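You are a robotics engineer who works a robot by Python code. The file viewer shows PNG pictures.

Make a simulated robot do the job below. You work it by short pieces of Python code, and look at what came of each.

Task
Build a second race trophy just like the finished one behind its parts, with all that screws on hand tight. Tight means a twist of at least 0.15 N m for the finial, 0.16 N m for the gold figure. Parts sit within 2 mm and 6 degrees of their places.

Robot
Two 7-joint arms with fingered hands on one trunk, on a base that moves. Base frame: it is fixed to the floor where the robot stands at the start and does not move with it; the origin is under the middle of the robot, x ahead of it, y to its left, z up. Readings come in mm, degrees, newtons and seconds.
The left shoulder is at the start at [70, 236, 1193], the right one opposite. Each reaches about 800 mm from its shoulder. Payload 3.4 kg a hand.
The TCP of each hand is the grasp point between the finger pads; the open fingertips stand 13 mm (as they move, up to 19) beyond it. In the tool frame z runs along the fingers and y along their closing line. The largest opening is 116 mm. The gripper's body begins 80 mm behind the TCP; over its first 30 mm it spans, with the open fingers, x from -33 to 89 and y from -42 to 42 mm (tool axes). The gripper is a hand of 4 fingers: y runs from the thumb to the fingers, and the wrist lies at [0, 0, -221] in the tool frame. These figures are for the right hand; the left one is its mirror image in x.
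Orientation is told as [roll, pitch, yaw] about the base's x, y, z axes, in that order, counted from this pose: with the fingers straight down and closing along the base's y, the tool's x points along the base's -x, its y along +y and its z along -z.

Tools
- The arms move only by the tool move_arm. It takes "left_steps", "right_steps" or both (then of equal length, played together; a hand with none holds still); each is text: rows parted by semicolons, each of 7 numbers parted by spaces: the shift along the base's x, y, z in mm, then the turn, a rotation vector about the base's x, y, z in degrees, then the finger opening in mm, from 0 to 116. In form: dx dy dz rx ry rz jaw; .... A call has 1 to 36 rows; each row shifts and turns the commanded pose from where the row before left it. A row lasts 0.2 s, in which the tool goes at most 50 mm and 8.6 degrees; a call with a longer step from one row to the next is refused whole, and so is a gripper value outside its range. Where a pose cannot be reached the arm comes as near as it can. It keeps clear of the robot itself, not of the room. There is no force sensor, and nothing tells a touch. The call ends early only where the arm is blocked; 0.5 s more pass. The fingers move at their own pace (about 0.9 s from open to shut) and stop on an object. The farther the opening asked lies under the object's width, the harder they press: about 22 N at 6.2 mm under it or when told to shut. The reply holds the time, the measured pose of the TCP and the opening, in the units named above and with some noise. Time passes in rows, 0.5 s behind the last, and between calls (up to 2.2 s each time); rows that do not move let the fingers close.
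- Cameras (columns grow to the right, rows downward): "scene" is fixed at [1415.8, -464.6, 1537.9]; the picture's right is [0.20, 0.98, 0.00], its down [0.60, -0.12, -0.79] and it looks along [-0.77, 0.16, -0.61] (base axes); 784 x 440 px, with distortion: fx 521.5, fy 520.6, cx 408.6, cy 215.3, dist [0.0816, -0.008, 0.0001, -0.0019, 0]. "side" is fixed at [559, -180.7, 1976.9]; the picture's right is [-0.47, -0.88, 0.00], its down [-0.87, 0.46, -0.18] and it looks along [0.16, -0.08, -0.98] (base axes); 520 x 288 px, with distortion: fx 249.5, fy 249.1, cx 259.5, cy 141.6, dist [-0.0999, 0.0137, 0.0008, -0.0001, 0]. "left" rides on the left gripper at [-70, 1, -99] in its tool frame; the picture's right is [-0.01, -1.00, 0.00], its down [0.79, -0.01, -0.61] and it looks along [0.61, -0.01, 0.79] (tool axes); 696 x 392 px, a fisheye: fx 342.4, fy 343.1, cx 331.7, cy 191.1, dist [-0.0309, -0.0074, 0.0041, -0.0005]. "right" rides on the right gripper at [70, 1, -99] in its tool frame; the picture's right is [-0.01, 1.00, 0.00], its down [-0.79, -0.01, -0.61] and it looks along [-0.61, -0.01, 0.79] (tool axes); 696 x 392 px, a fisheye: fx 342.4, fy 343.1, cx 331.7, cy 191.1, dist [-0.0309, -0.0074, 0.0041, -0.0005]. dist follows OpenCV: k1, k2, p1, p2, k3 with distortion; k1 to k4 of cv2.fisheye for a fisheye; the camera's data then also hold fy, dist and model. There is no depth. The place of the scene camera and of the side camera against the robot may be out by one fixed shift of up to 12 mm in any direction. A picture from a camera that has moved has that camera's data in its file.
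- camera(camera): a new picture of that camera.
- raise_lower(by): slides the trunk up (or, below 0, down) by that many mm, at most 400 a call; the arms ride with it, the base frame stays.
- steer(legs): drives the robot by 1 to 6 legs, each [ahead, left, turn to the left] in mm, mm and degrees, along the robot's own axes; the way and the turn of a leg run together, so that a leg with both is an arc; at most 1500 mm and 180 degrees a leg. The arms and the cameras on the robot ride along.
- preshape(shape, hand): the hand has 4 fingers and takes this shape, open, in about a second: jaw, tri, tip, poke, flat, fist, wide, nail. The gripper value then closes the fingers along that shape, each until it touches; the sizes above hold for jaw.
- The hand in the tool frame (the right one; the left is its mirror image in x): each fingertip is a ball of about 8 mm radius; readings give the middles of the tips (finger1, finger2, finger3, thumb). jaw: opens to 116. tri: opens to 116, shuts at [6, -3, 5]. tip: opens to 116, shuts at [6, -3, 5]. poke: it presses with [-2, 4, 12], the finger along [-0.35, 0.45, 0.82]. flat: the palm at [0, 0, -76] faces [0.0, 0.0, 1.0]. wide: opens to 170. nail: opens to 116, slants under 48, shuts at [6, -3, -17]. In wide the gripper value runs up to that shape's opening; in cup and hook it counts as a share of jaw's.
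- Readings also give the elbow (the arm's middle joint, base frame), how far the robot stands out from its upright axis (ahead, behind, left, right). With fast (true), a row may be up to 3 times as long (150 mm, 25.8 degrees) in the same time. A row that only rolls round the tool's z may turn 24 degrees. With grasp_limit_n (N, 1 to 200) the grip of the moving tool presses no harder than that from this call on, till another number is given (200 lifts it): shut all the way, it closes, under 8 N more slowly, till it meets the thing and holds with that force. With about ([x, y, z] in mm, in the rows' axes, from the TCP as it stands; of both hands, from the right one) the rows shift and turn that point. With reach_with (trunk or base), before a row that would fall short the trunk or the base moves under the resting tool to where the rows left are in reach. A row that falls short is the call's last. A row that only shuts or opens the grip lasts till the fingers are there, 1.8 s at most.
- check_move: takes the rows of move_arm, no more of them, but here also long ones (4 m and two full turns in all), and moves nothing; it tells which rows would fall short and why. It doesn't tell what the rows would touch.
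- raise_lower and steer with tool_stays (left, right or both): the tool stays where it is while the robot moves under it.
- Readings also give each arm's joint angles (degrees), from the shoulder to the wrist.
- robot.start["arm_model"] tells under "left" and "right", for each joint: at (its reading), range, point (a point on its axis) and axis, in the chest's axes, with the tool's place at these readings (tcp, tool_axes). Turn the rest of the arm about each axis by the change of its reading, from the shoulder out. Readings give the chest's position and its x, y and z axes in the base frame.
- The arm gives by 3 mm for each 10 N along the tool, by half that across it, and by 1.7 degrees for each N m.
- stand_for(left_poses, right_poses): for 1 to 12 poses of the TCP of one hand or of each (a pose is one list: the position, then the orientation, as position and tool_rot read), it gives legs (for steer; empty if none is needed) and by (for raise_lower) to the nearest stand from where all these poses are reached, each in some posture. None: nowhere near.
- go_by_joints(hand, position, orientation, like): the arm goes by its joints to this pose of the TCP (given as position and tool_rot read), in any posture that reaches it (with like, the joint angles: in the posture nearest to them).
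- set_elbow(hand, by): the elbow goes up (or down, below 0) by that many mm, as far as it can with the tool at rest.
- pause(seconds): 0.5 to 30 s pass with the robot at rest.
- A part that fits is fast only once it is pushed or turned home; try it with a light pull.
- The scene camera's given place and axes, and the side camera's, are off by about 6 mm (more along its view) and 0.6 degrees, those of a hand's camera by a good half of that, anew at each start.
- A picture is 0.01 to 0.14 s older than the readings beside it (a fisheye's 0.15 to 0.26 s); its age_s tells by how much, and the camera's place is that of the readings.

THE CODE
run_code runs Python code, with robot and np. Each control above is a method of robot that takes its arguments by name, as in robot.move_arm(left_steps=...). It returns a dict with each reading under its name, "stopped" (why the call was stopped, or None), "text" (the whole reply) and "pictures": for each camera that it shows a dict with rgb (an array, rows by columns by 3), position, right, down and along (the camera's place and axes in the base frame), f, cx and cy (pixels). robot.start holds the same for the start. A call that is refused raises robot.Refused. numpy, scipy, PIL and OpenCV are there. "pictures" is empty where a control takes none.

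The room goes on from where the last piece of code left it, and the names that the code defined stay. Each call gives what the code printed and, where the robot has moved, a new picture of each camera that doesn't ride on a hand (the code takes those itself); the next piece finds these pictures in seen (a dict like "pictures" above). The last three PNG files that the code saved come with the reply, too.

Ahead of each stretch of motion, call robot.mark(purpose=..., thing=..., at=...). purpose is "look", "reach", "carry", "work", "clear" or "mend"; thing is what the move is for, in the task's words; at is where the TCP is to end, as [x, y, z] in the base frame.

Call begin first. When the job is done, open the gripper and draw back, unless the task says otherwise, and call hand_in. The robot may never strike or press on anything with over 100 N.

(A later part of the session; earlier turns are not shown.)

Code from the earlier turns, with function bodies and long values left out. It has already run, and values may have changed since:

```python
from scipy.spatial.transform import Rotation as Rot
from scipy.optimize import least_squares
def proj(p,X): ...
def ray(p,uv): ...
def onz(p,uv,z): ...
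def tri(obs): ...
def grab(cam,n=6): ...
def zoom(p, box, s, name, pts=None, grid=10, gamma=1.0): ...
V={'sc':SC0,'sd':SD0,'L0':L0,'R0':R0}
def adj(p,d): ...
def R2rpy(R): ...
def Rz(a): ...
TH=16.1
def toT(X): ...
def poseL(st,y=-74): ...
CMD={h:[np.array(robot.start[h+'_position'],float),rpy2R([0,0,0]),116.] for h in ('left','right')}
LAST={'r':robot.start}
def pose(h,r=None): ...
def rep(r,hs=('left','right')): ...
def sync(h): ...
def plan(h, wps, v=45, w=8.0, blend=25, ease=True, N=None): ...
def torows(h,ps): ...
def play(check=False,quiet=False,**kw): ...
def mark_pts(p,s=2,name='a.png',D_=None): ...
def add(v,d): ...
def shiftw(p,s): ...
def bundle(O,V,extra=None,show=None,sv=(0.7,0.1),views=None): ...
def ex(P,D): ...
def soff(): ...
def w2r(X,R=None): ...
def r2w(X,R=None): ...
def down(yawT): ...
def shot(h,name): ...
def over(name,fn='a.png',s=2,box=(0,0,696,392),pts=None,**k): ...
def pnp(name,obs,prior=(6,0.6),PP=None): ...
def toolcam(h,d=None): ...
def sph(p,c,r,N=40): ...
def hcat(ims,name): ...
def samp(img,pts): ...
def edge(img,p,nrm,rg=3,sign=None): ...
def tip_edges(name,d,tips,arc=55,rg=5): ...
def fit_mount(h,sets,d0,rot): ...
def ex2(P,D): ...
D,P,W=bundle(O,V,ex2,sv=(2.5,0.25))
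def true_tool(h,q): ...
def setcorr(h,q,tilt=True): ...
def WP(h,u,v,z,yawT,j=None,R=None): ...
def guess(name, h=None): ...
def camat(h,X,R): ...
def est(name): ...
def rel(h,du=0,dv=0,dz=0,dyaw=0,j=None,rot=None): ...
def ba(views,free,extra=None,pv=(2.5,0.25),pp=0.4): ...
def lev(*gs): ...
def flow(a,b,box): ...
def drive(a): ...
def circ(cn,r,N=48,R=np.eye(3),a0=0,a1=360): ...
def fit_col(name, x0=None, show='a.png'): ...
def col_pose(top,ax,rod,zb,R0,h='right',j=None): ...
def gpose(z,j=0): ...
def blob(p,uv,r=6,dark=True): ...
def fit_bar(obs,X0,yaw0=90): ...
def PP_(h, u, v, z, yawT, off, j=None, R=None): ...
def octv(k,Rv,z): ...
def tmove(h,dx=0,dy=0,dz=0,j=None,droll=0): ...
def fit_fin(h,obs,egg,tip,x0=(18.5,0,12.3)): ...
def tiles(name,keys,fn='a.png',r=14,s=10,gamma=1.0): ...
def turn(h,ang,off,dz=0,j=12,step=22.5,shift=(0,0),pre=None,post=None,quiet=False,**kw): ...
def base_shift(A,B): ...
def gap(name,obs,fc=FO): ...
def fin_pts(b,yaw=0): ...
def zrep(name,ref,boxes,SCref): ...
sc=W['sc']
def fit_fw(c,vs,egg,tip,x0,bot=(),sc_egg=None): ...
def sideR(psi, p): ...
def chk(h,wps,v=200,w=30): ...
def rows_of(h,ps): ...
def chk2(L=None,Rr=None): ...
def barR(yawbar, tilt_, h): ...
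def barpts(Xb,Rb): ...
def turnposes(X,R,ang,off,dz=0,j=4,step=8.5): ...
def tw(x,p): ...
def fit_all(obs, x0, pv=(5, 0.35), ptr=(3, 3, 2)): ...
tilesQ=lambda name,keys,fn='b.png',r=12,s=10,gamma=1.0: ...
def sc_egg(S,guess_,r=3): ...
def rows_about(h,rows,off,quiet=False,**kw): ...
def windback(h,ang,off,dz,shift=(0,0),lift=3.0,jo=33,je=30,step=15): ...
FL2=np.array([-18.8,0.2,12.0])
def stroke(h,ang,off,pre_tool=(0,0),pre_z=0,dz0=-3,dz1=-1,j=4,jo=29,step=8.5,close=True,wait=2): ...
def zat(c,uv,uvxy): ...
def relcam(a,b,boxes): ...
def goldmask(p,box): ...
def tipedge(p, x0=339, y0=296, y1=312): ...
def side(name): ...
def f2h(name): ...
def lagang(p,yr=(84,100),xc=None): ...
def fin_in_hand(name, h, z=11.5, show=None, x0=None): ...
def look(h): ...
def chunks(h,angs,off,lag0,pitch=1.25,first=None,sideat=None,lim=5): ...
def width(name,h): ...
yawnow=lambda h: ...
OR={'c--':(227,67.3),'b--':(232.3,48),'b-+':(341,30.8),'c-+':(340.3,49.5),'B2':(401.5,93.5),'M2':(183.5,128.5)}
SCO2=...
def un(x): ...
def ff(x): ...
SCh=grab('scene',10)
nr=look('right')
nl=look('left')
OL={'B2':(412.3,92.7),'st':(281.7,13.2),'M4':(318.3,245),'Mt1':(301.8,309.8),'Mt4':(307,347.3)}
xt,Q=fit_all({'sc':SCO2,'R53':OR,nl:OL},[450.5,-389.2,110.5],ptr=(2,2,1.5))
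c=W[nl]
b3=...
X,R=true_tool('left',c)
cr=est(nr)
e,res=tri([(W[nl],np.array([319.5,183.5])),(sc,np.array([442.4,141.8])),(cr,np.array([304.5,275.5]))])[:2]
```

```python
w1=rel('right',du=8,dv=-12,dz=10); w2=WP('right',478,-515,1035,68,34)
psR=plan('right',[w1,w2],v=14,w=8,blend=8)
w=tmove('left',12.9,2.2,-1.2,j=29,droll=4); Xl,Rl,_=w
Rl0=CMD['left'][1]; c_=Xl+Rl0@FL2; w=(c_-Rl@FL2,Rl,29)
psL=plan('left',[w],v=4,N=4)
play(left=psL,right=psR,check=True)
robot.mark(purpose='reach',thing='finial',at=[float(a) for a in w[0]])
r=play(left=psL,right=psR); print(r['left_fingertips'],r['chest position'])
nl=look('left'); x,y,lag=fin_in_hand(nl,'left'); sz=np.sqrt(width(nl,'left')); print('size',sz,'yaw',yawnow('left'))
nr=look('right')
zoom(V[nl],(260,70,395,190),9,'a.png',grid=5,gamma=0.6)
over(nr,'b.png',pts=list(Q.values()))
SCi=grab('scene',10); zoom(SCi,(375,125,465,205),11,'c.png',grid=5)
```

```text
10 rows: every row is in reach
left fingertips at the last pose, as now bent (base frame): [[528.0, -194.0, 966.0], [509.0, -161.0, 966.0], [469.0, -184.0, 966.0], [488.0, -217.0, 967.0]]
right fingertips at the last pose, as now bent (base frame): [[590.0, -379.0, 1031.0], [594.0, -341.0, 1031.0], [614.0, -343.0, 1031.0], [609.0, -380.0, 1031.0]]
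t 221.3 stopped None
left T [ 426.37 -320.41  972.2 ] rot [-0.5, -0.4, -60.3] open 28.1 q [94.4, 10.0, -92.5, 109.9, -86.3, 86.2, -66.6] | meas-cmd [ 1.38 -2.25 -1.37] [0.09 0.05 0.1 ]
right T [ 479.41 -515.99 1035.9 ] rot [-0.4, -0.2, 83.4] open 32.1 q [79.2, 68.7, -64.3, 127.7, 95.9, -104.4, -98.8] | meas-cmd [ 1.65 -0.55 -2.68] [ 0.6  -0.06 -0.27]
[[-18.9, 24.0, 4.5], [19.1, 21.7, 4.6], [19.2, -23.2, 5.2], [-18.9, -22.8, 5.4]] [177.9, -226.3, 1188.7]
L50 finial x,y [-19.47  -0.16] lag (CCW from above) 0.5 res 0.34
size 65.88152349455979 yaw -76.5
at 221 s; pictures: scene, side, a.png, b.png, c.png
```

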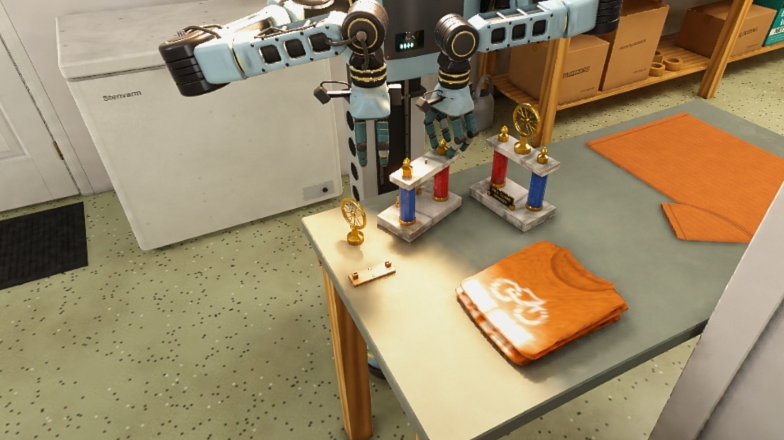

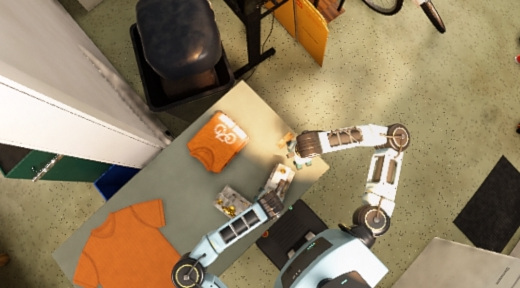

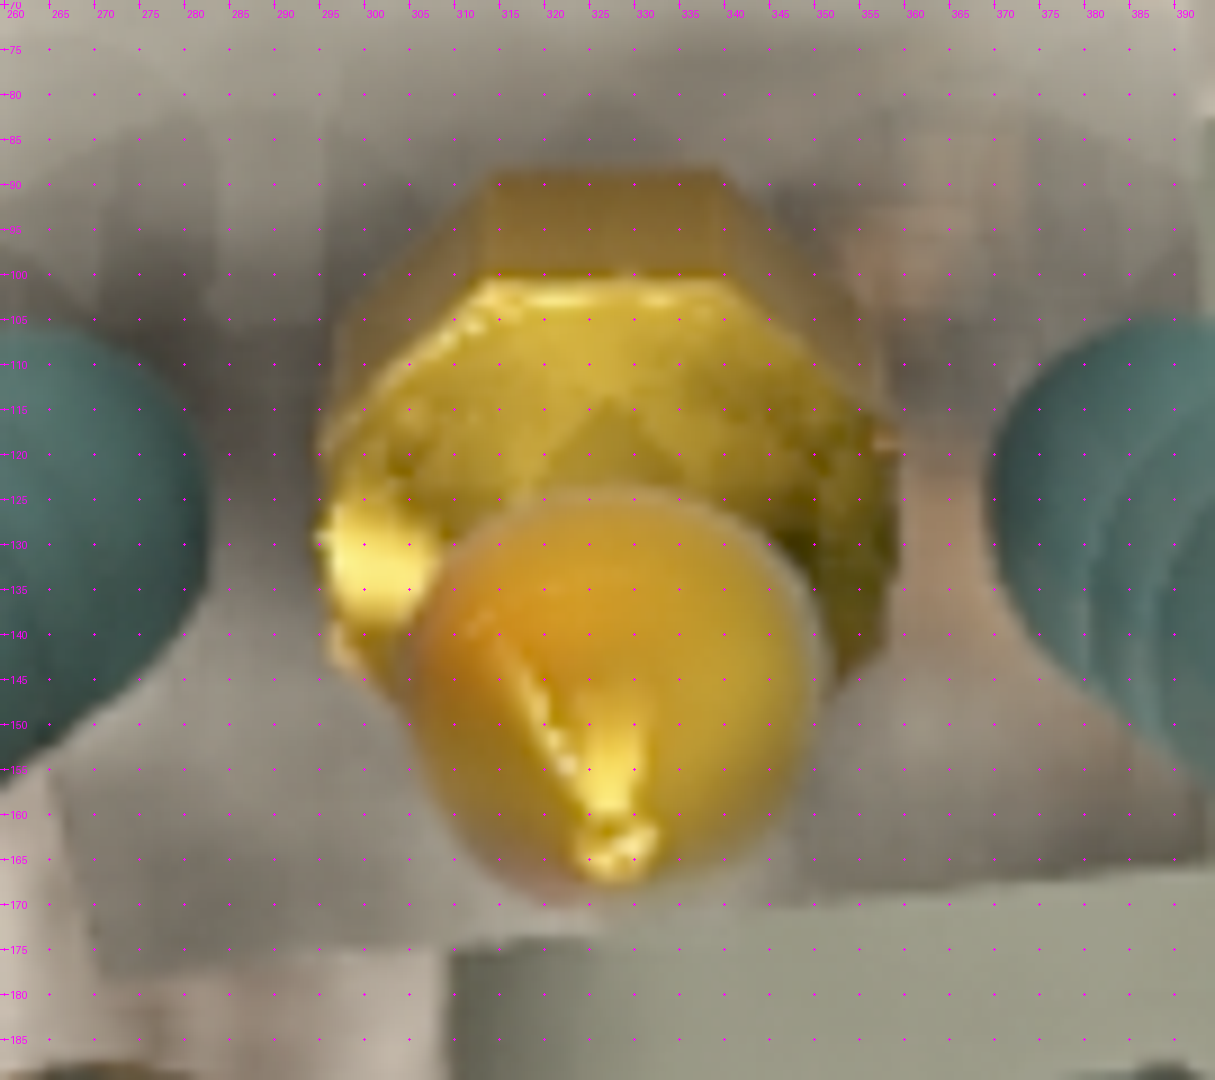

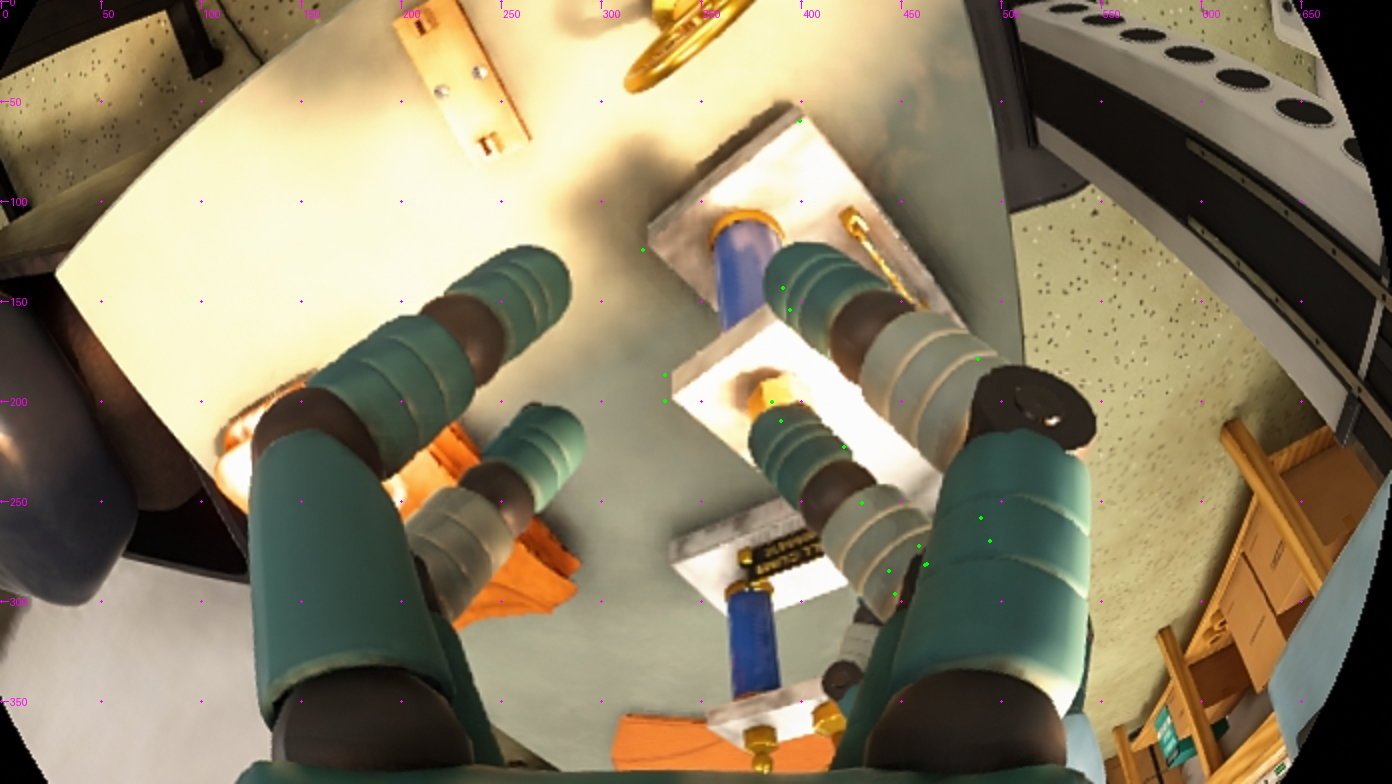

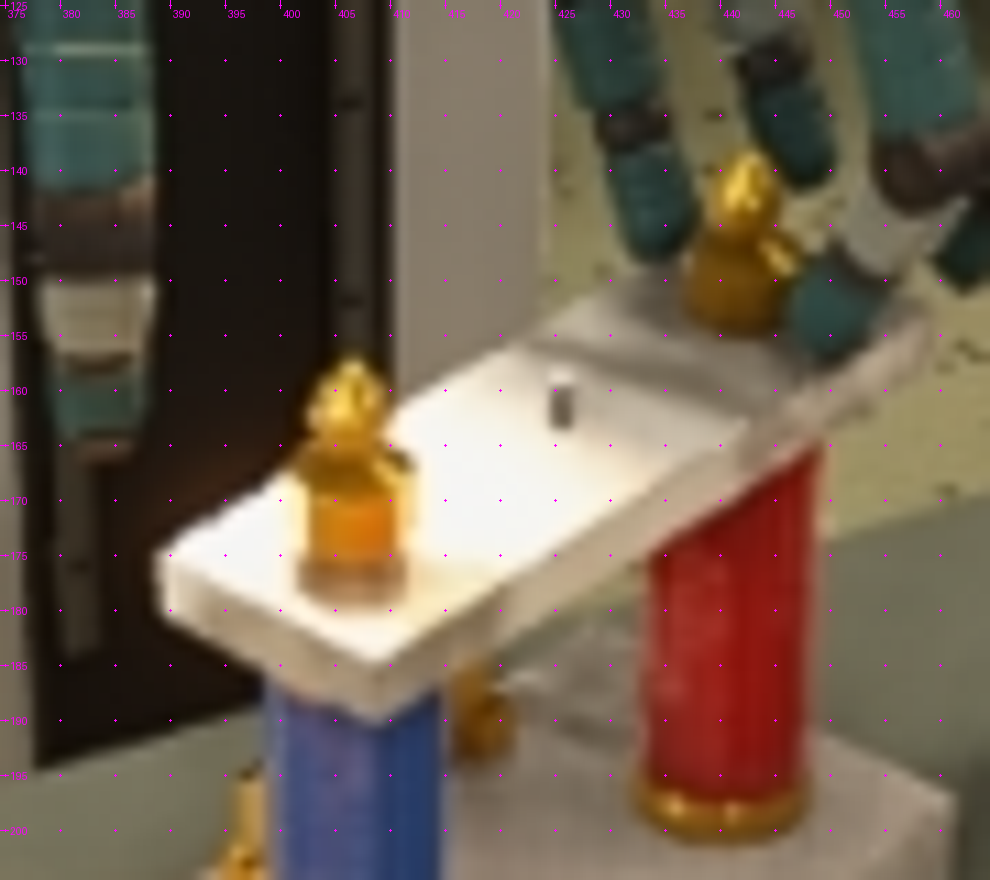

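```python
names,tot=chunks('left',[30,30,30],FL2,0.5,pitch=1.0,first=dict(pre_tool=(-0.2,-0.1),pre_z=-1.8,dz0=-0.3))
hcat([zoom(V[k],(275,80,380,185),5,None,grid=5,gamma=0.6) for k in names],'a.png')
SCj=grab('scene',8); BX=[(452,190,466,210),(400,228,416,246),(370,208,384,228)]; print('base',[flow(SCi,SCj,bx) for bx in BX]); print(LAST['r']['chest position'])
```

```text
t 223.3 stopped None
left T [ 436.24 -321.9   969.8 ] rot [-0.6, -0.3, -90.3] open 11.8 q [93.5, 9.6, -92.3, 107.6, -86.7, 87.0, -98.3] | meas-cmd [ 1.52 -3.32 -1.58] [0.2 0.1 0.1]
[[-19.0, 13.4, 3.1], [19.1, -0.5, -0.8], [18.5, -7.7, 3.3], [-18.8, -11.1, 2.8]]
L51 finial x,y [-15.01   0.99] lag (CCW from above) -18.9 res 0.04
STOP after 30
base [array([ 0.67, -0.04]), array([-0.  , -0.09]), array([ 0.38, -0.22])]
[178.0, -227.2, 1190.0]
at 223 s; pictures: scene, side, a.png
```

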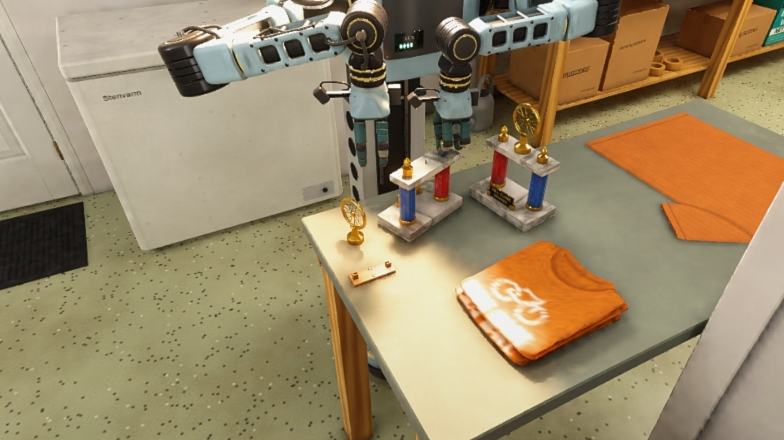

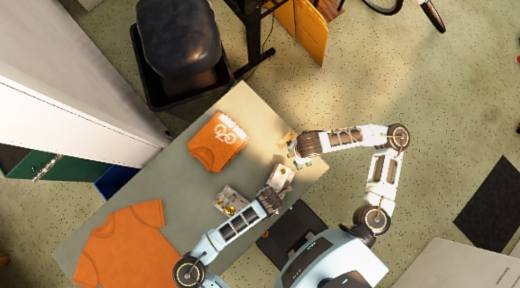

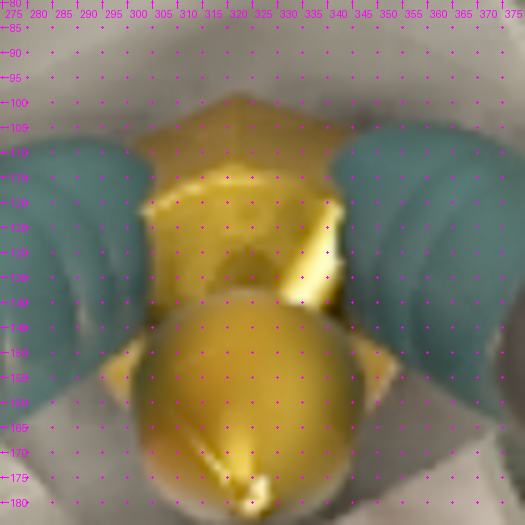

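```python
rows=[(0,0,0.5,0,0,0,20),(0,0,0.8,0,0,0,30),(0,0,0,0,0,6,30),(0,0,0,0,0,8,30),(0,0,-0.5,0,0,7,29),(0,0,-0.8,0,0,5.1,28)]
r=rows_about('left',rows,FL2)
nl=look('left'); x,y,lag=fin_in_hand(nl,'left'); print('finial yaw',yawnow('left')+lag)
zoom(V[nl],(260,70,395,190),9,'a.png',grid=5,gamma=0.6)
SCk=grab('scene',8); print('base',[flow(SCi,SCk,bx) for bx in BX])
```

```text
t 225.9 stopped None
left T [ 426.75 -321.24  971.6 ] rot [-0.2, -0.7, -64.4] open 27.6 q [94.1, 9.7, -92.4, 109.7, -86.9, 86.3, -70.3] | meas-cmd [ 0.55 -3.14  0.22] [-0.05 -0.36 -0.1 ]
[[-19.6, 22.3, 4.5], [19.4, 21.3, 4.3], [18.6, -22.2, 4.4], [-17.8, -21.5, 4.6]]
L52 finial x,y [-16.67   2.88] lag (CCW from above) 0.1 res 0.27
finial yaw -80.29340777011181
base [array([0.71, 0.11]), array([-0.  , -0.15]), array([ 0.31, -0.24])]
at 226 s; pictures: scene, side, a.png
```

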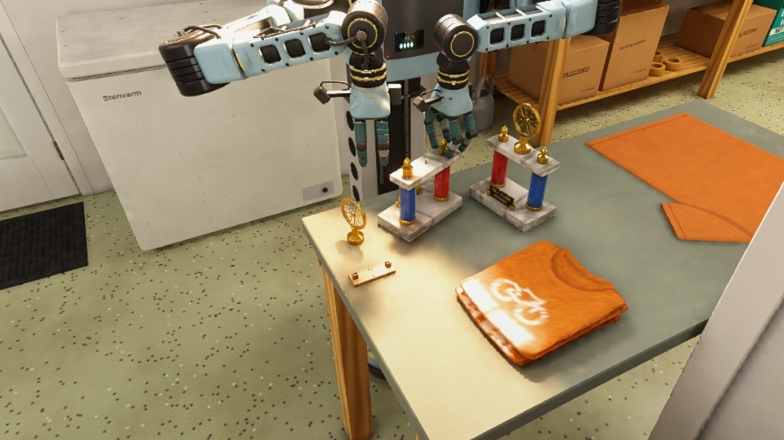

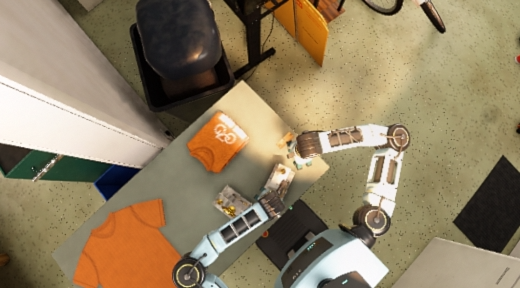

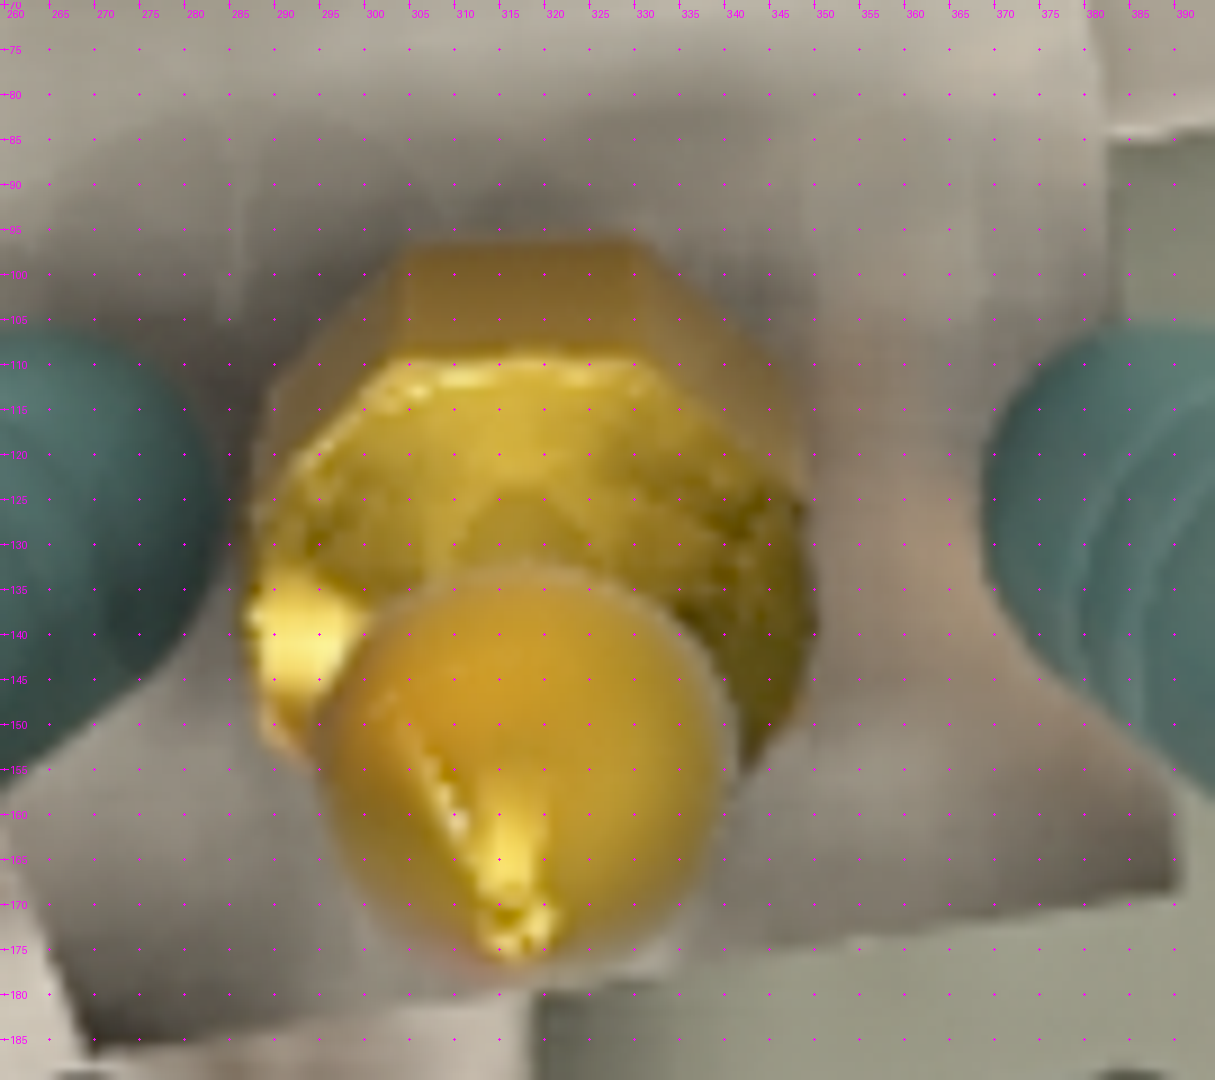

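```python
R=CMD['left'][1]; d=R@np.array([3.0,2.6,0])
r=rows_about('left',[(d[0],d[1],-0.8,0,0,0,27),(0,0,0,0,0,0,26)]+[(0,0,0,0,0,0,2)]*4,FL2)
n0=look('left'); x,y,lag=fin_in_hand(n0,'left'); y0=yawnow('left')+lag; print('finial yaw',y0)
off=np.array([-18.8,0.2,12.0])
r=rows_about('left',[(0,0,-0.15,0,0,-4.4,2)]*5,off)
n1=look('left'); x,y,lag=fin_in_hand(n1,'left'); print('finial advance',(y0-(yawnow('left')+lag)+10)%45-10)
hcat([zoom(V[k],(260,75,395,185),6,None,grid=10,gamma=0.6) for k in (n0,n1)],'a.png')
SCl=grab('scene',8); print('base',[flow(SCk,SCl,bx) for bx in BX])
```

```text
t 227.8 stopped None
left T [ 428.04 -317.14  972.7 ] rot [-0.6, -0.8, -64.3] open 3.8 q [94.0, 10.7, -92.3, 110.1, -86.7, 86.2, -71.0] | meas-cmd [-0.22 -2.42  2.12] [-0.31 -0.04 -0.  ]
[[-18.8, 17.7, 5.8], [19.7, 6.5, 5.1], [19.0, -6.8, 5.4], [-18.8, -15.1, 6.1]]
L53 finial x,y [-20.26   1.01] lag (CCW from above) 1.1 res 0.25
finial yaw -79.28380253959551
t 229.4 stopped None
left T [ 439.25 -315.07  970.3 ] rot [0.0, -0.8, -86.1] open 9.4 q [93.1, 11.0, -92.9, 108.9, -87.9, 86.0, -94.2] | meas-cmd [ 3.78 -0.21  0.47] [-0.27 -0.52  0.21]
[[-19.5, 18.3, 5.8], [18.2, 15.1, 8.9], [18.2, 5.3, -2.8], [-17.9, -13.9, 4.9]]
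L54 finial x,y [-24.39   3.24] lag (CCW from above) 13.2 res 0.08
finial advance 9.946522472632353
base [array([0.3 , 1.35]), array([-1.72,  0.35]), array([-0.6, -0.1])]
at 229 s; pictures: scene, side, a.png
```

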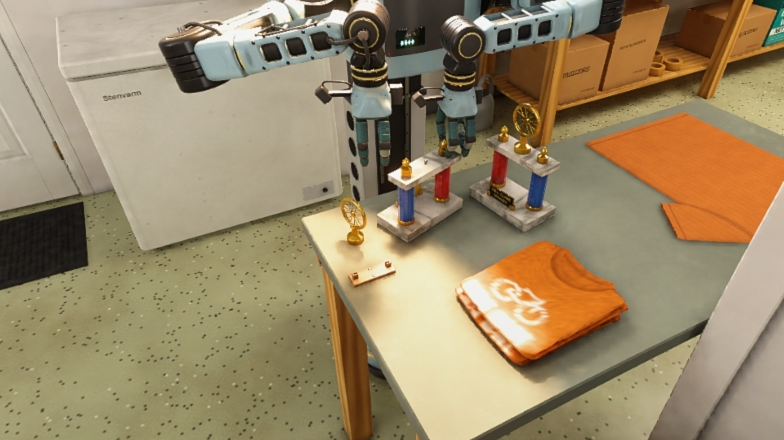

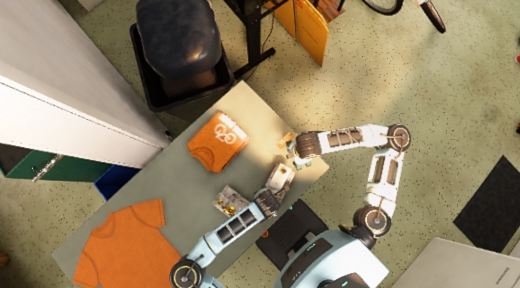

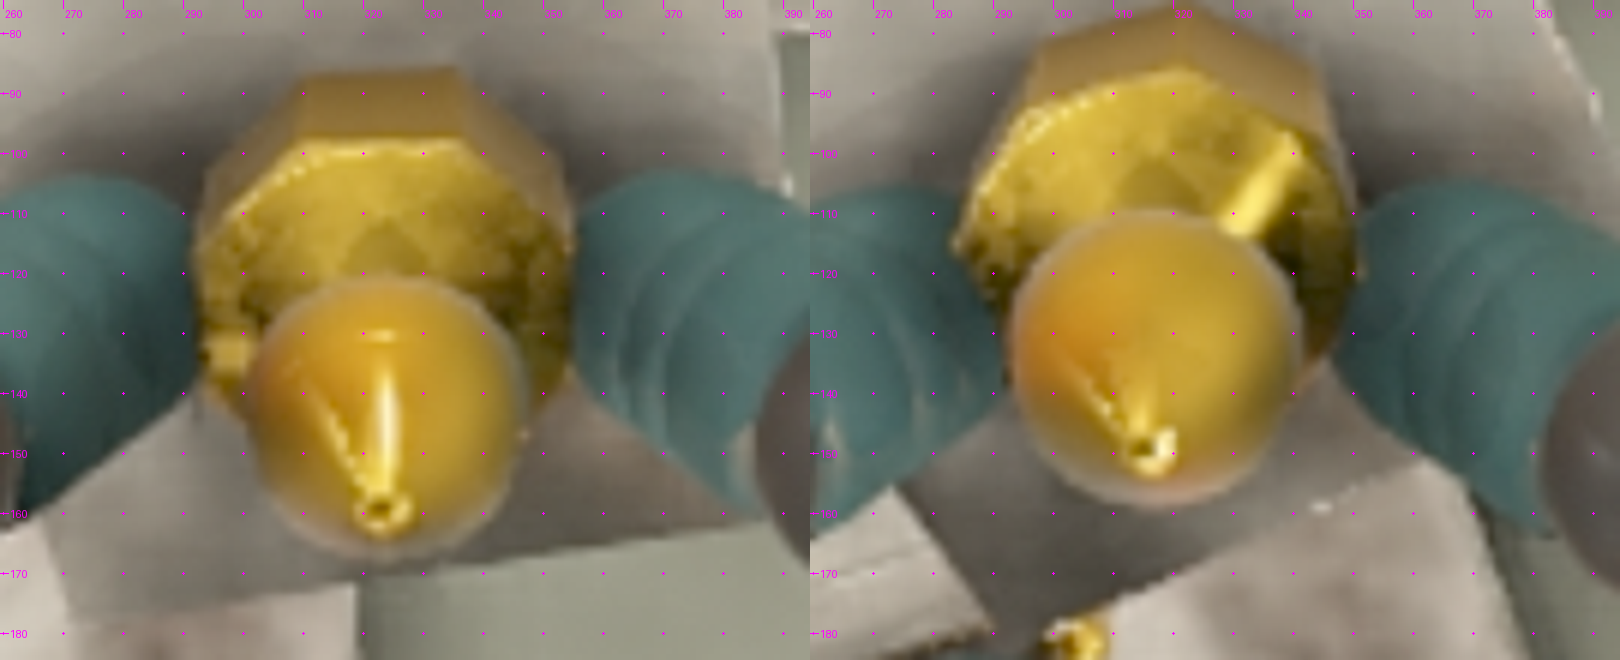

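```python
rows=[(0,0,0.3,0,0,0,22),(0,0,0.7,0,0,0,31),(0,0,0,0,0,6.6,31),(0,0,-0.7,0,0,6.6,30)]
r=rows_about('left',rows,FL2)
nl=look('left'); x,y,lag=fin_in_hand(nl,'left'); print('finial yaw',yawnow('left')+lag)
zoom(V[nl],(260,60,395,190),8,'a.png',grid=5,gamma=0.6)
SCm=grab('scene',8); print('base',[flow(SCk,SCm,bx) for bx in BX])
zoom(SCm,(375,125,465,205),11,'c.png',grid=5)
```

```text
t 231.6 stopped None
left T [ 432.35 -317.34  971.1 ] rot [-0.4, -1.1, -73.1] open 31.3 q [93.1, 11.0, -92.9, 109.7, -87.9, 85.6, -80.4] | meas-cmd [ 1.21 -2.91  0.97] [-0.55 -0.27  0.  ]
[[-19.0, 22.7, 4.2], [18.8, 23.5, 4.8], [19.2, -24.6, 3.4], [-19.0, -23.4, 3.2]]
L55 finial x,y [-20.91   2.49] lag (CCW from above) 7.9 res 0.5
finial yaw -81.26134361669911
base [array([0.17, 1.23]), array([-1.75,  0.28]), array([-0.62, -0.3 ])]
at 232 s; pictures: scene, side, a.png, c.png
```

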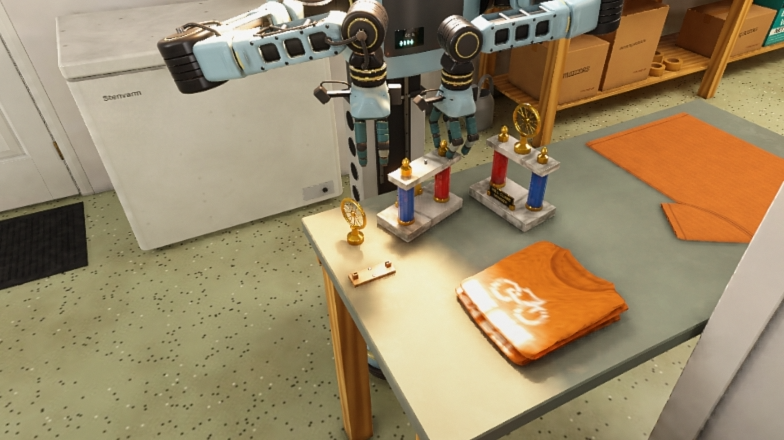

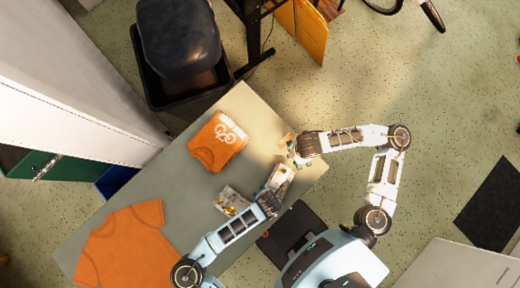

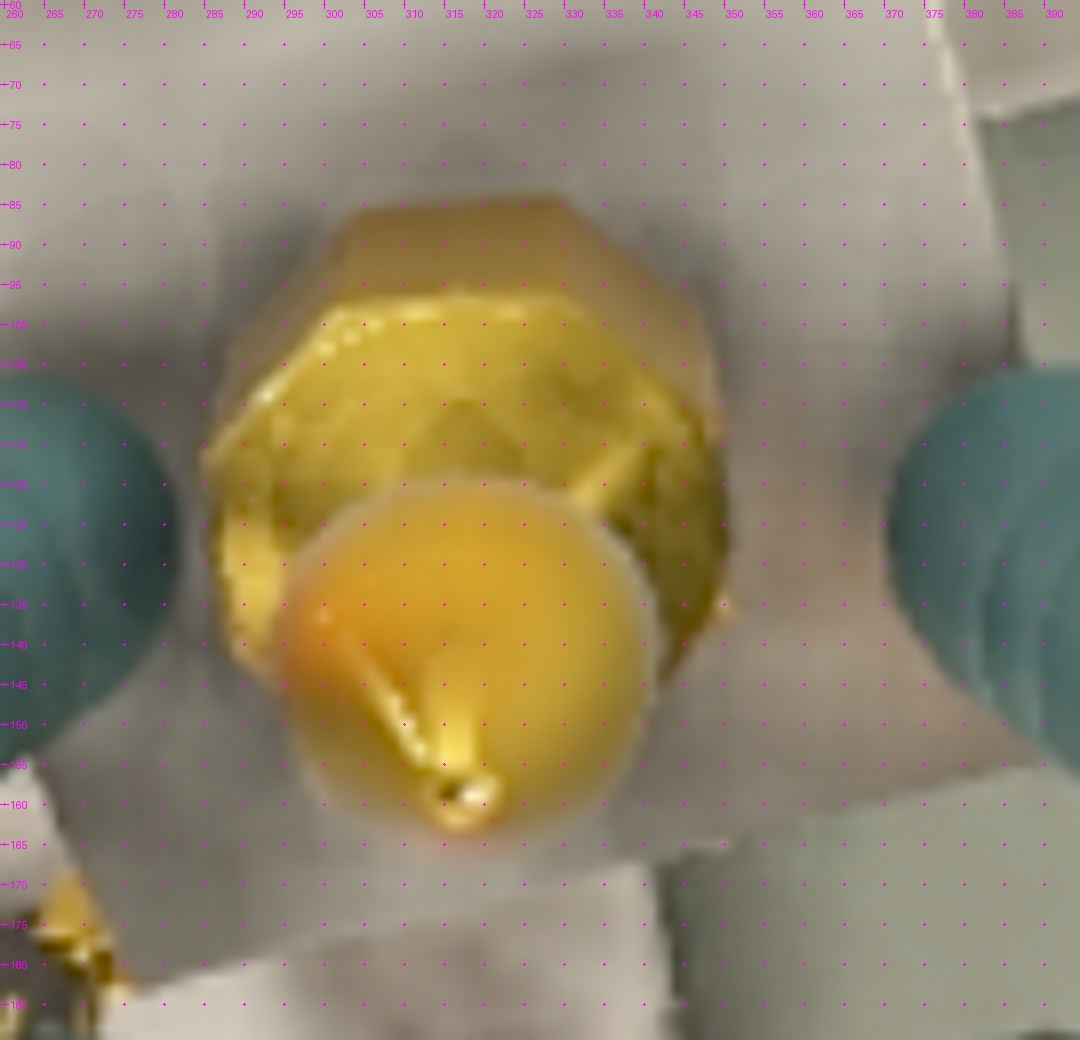

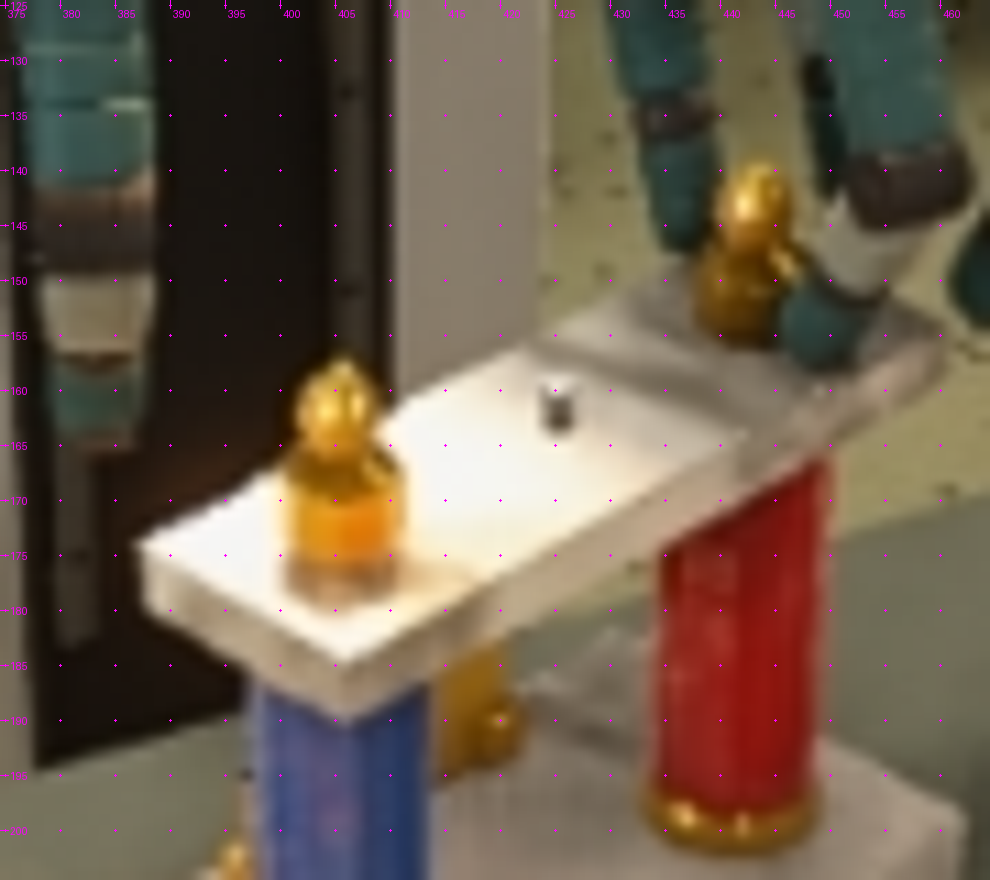

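```python
R=CMD['left'][1]; d=R@np.array([-1.7,2.6,0])
r=rows_about('left',[(d[0],d[1],-0.9,0,0,3,28),(0,0,0,0,0,0,26)]+[(0,0,0,0,0,0,0)]*4,FL2)
n0=look('left'); x,y,lag=fin_in_hand(n0,'left'); y0=yawnow('left')+lag; print('finial yaw',y0)
if abs(x+19)<1.3:
    r=rows_about('left',[(0,0,-0.15,0,0,-4.5,0)]*4,FL2)
n1=look('left'); x,y,lag=fin_in_hand(n1,'left'); print('finial advance',(y0-(yawnow('left')+lag)+10)%45-10)
hcat([zoom(V[k],(260,65,395,195),6,None,grid=10,gamma=0.6) for k in (n0,n1)],'a.png')
SCn=grab('scene',8); print('base',[flow(SCm,SCn,bx) for bx in BX])
```

```text
t 232.9 stopped None
left T [ 432.68 -318.38  969.7 ] rot [-0.3, -0.7, -70.0] open 23.2 q [93.0, 10.5, -93.1, 109.0, -87.9, 85.7, -77.6] | meas-cmd [-0.1  -2.23  0.47] [-0.12 -0.26  0.1 ]
[[-19.3, 16.4, 3.0], [18.6, 7.4, 0.1], [19.4, -7.9, 0.4], [-17.8, -16.7, 2.9]]
L56 finial x,y [-19.53   0.15] lag (CCW from above) 0.5 res 0.18
finial yaw -85.66123053133957
t 234.3 stopped None
left T [ 440.82 -318.64  968.4 ] rot [-0.6, -0.7, -88.0] open 17.3 q [92.6, 10.3, -92.9, 107.4, -87.7, 86.1, -97.0] | meas-cmd [ 2.15 -1.99 -0.23] [-0.2   0.09  0.1 ]
[[-18.6, 13.5, 2.0], [18.8, -1.0, -3.8], [18.5, -8.5, 2.2], [-19.1, -12.7, 2.1]]
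L57 finial x,y [-18.76   0.2 ] lag (CCW from above) 10.2 res 0.07
finial advance 8.305936679737101
base [array([0.29, 0.19]), array([-0.51, -0.21]), array([-0.12, -0.29])]
at 234 s; pictures: scene, side, a.png
```

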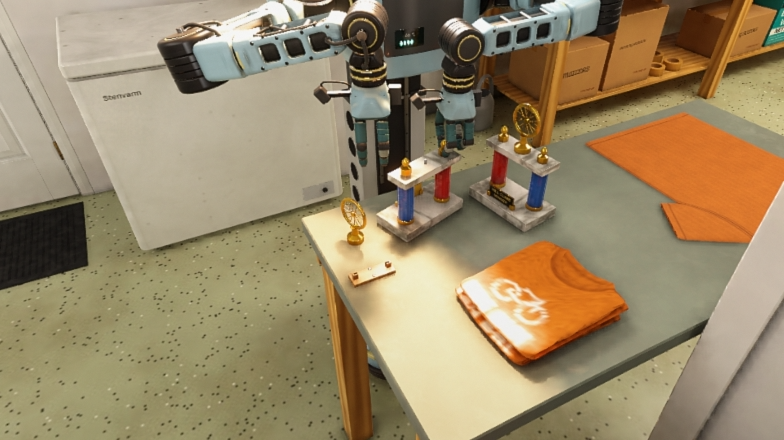

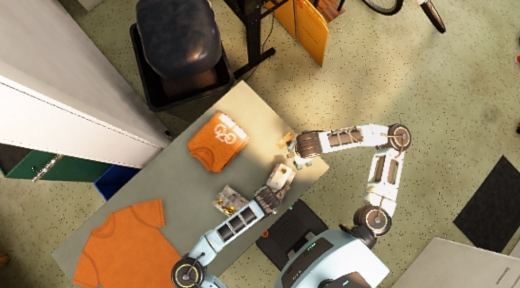

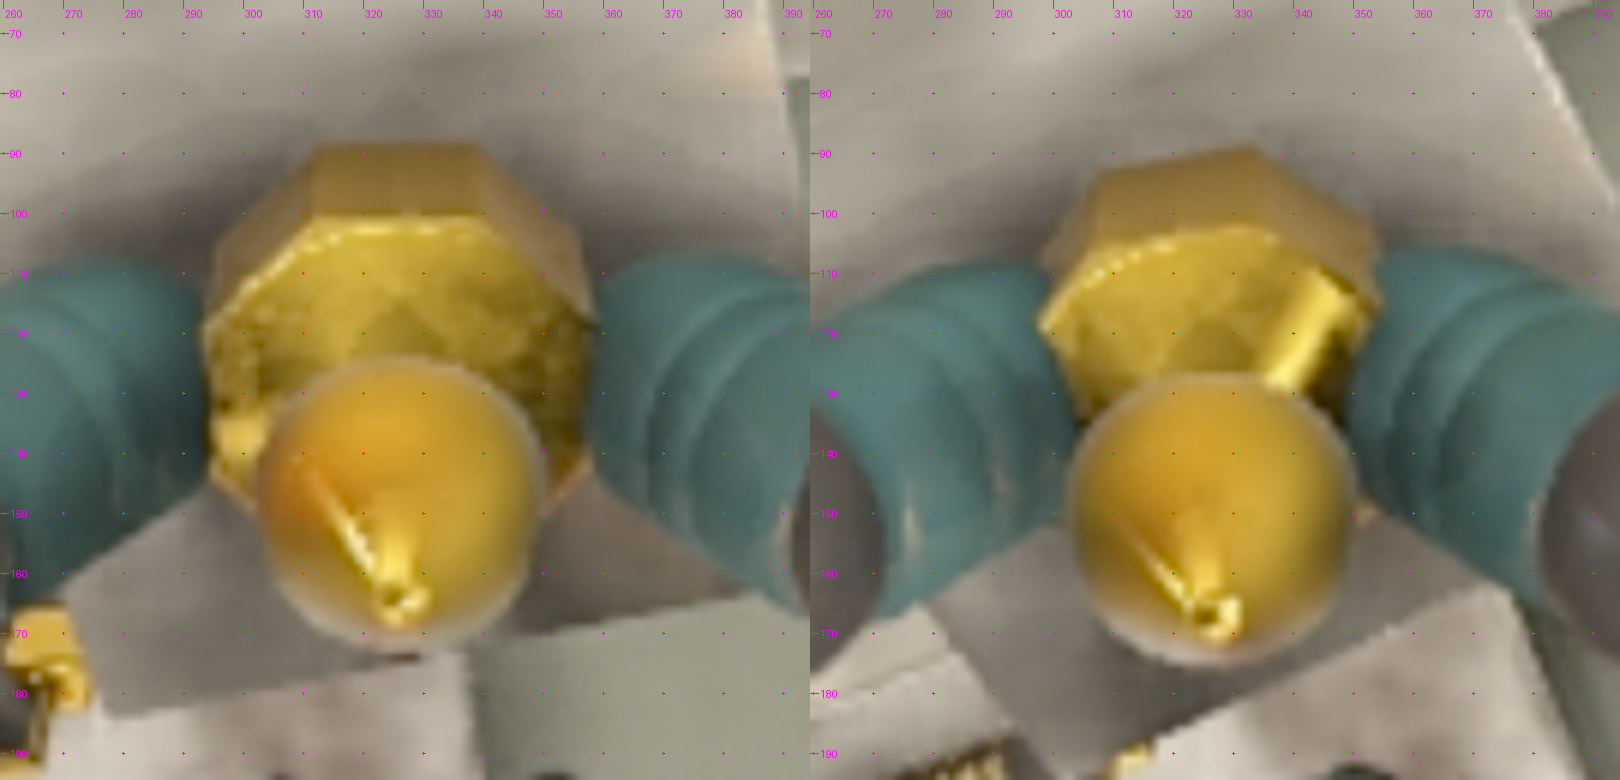

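```python
y0=yawnow('left')+lag
r=rows_about('left',[(0,0,-0.1,0,0,-4,0)]*3,FL2)
n2=look('left'); x,y,lag=fin_in_hand(n2,'left'); print('finial advance',(y0-(yawnow('left')+lag)+10)%45-10)
hcat([zoom(V[k],(260,65,395,195),6,None,grid=10,gamma=0.6) for k in (n1,n2)],'a.png')
SCo=grab('scene',8); print('base',[flow(SCn,SCo,bx) for bx in BX])
```

```text
t 235.3 stopped None
left T [ 444.46 -319.38  967.5 ] rot [-0.6, -0.8, -99.5] open 17.3 q [92.4, 9.9, -92.8, 106.2, -87.7, 86.5, -109.1] | meas-cmd [ 2.07 -1.38 -0.83] [-0.28  0.15  0.6 ]
[[-18.6, 13.5, 2.0], [18.8, -1.0, -3.8], [18.5, -8.5, 2.2], [-20.2, -13.6, 0.9]]
L58 finial x,y [-19.35   0.15] lag (CCW from above) 21.3 res 0.06
finial advance 0.8955101906704357
base [array([ 0.06, -0.16]), array([-0.06,  0.02]), array([-0.12,  0.03])]
at 235 s; pictures: scene, side, a.png
```

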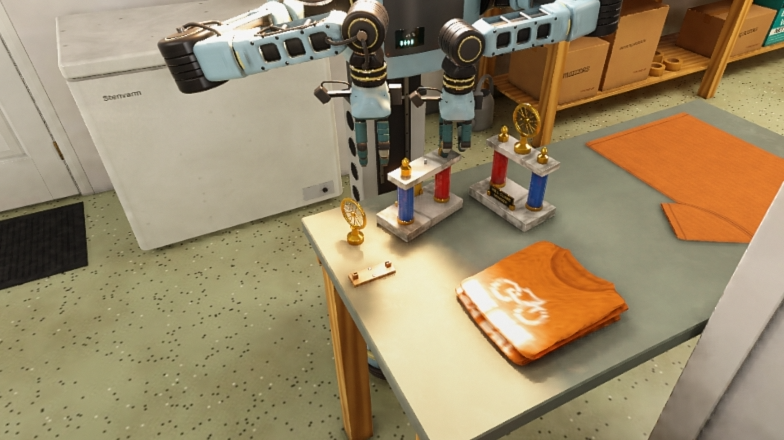

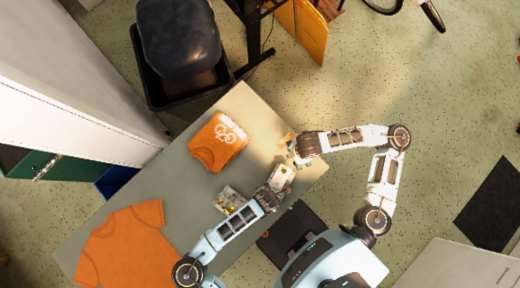

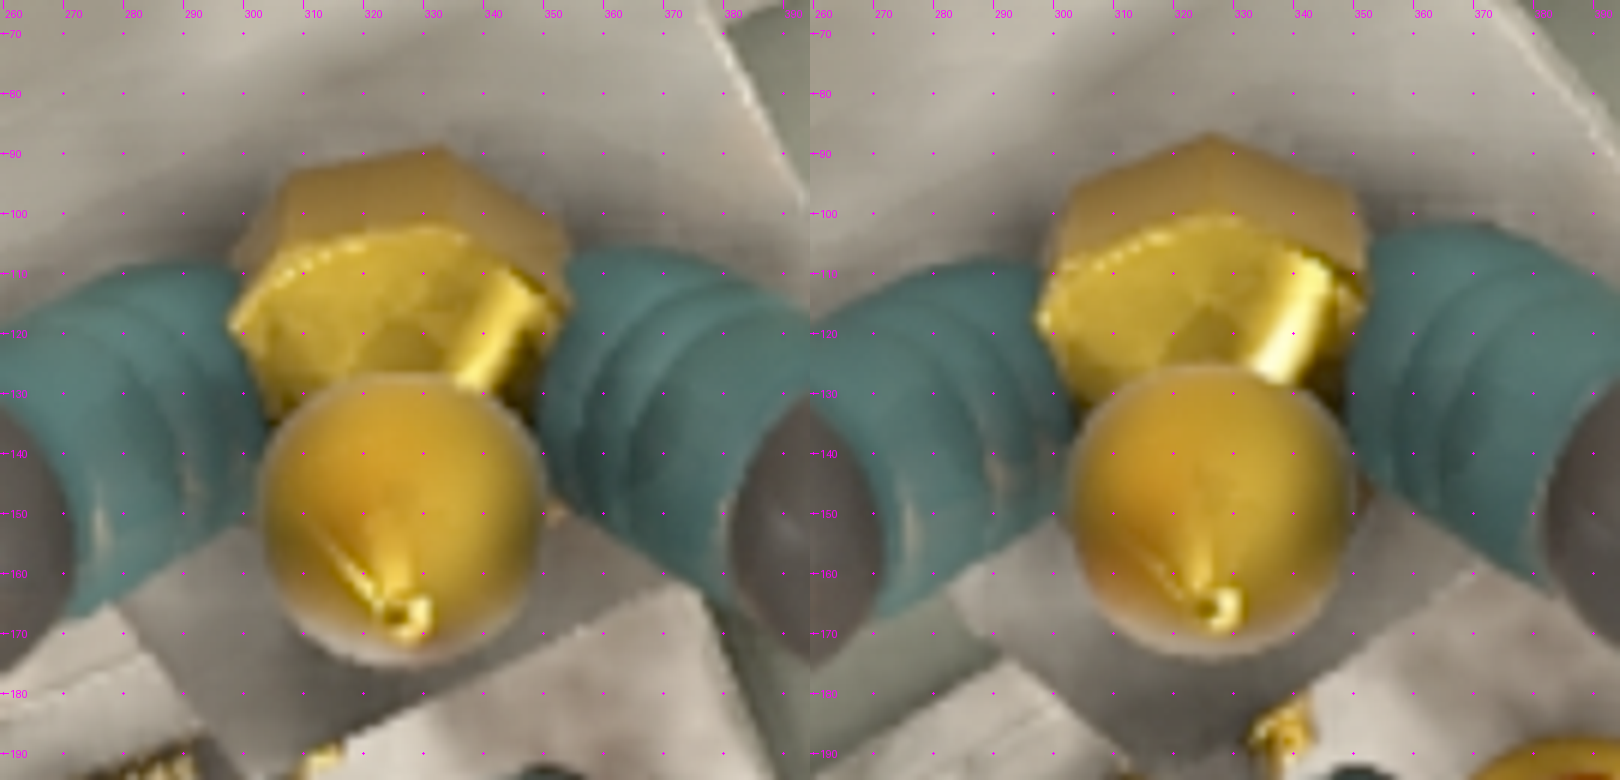

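```python
robot.mark(purpose='clear',thing='finial',at=[float(a) for a in CMD['left'][0]])
r=rows_about('left',[(0,0,0,0,0,0,20),(0,0,0,0,0,0,34)],FL2)
n3=look('left'); fin_in_hand(n3,'left')
import cv2
def camrot(a,b,h):
    # rotation and shift of the hand between two pictures, from far and near texture
    A=cv2.cvtColor(V[a]['rgb'],cv2.COLOR_RGB2GRAY); B=cv2.cvtColor(V[b]['rgb'],cv2.COLOR_RGB2GRAY)
    m=np.full(A.shape,255,np.uint8); m[90:,100:570]=0; m[340:]=0; m[:8]=0
    p=cv2.goodFeaturesToTrack(A,300,0.01,6,mask=m); q,st,e=cv2.calcOpticalFlowPyrLK(A,B,p,None,winSize=(15,15),maxLevel=2)
    p=p[st[:,0]==1,0]; q=q[st[:,0]==1,0]; c=est(a); Xs=[]
    for uv in p:
        Xp=onz(c,uv.astype(float),819.1); t=toT(Xp); r_=ray(c,uv.astype(float))
        if r_[2]>=0: Xp=c['position']+r_*2000
        elif not(330<t[0]<926 and t[1]>-628): Xp=c['position']+r_*min(2500,-c['position'][2]/r_[2])
        Xs.append(Xp)
    Xs=np.array(Xs); s=least_squares(lambda x:np.r_[((proj(adj(c,x),Xs)-q)/0.2).ravel(),x[:3]/3],np.zeros(6),loss='cauchy')
    X0,R0=true_tool(h,c); X1,R1=true_tool(h,adj(c,s.x)); print(len(p),'pts; TCP shift',toT(X1-X0),'rot(T)',toT(np.degrees(Rot.from_matrix(R1@R0.T).as_rotvec())),'med res',0.2*np.median(abs(s.fun)))
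camrot(n2,n3,'left')
hcat([zoom(V[k],(0,0,696,392),1,None,grid=0) for k in (n2,n3)],'a.png')
```

```text
t 236.9 stopped None
left T [ 444.46 -321.57  968.1 ] rot [-0.5, -1.0, -100.2] open 28.1 q [92.3, 9.9, -92.8, 106.2, -87.8, 86.3, -109.9] | meas-cmd [ 2.07 -3.57 -0.23] [-0.49  0.09 -0.1 ]
[[-18.6, 17.4, 1.0], [18.8, 8.8, 0.3], [18.7, -8.4, -0.9], [-17.3, -18.0, 2.1]]
L59 finial x,y [-18.55   1.21] lag (CCW from above) -22.0 res 0.14
292 pts; TCP shift [-1.76 -0.78  1.8 ] rot(T) [-0.34  0.14 -1.28] med res 0.10060670148106965
at 237 s; pictures: scene, side, a.png
```

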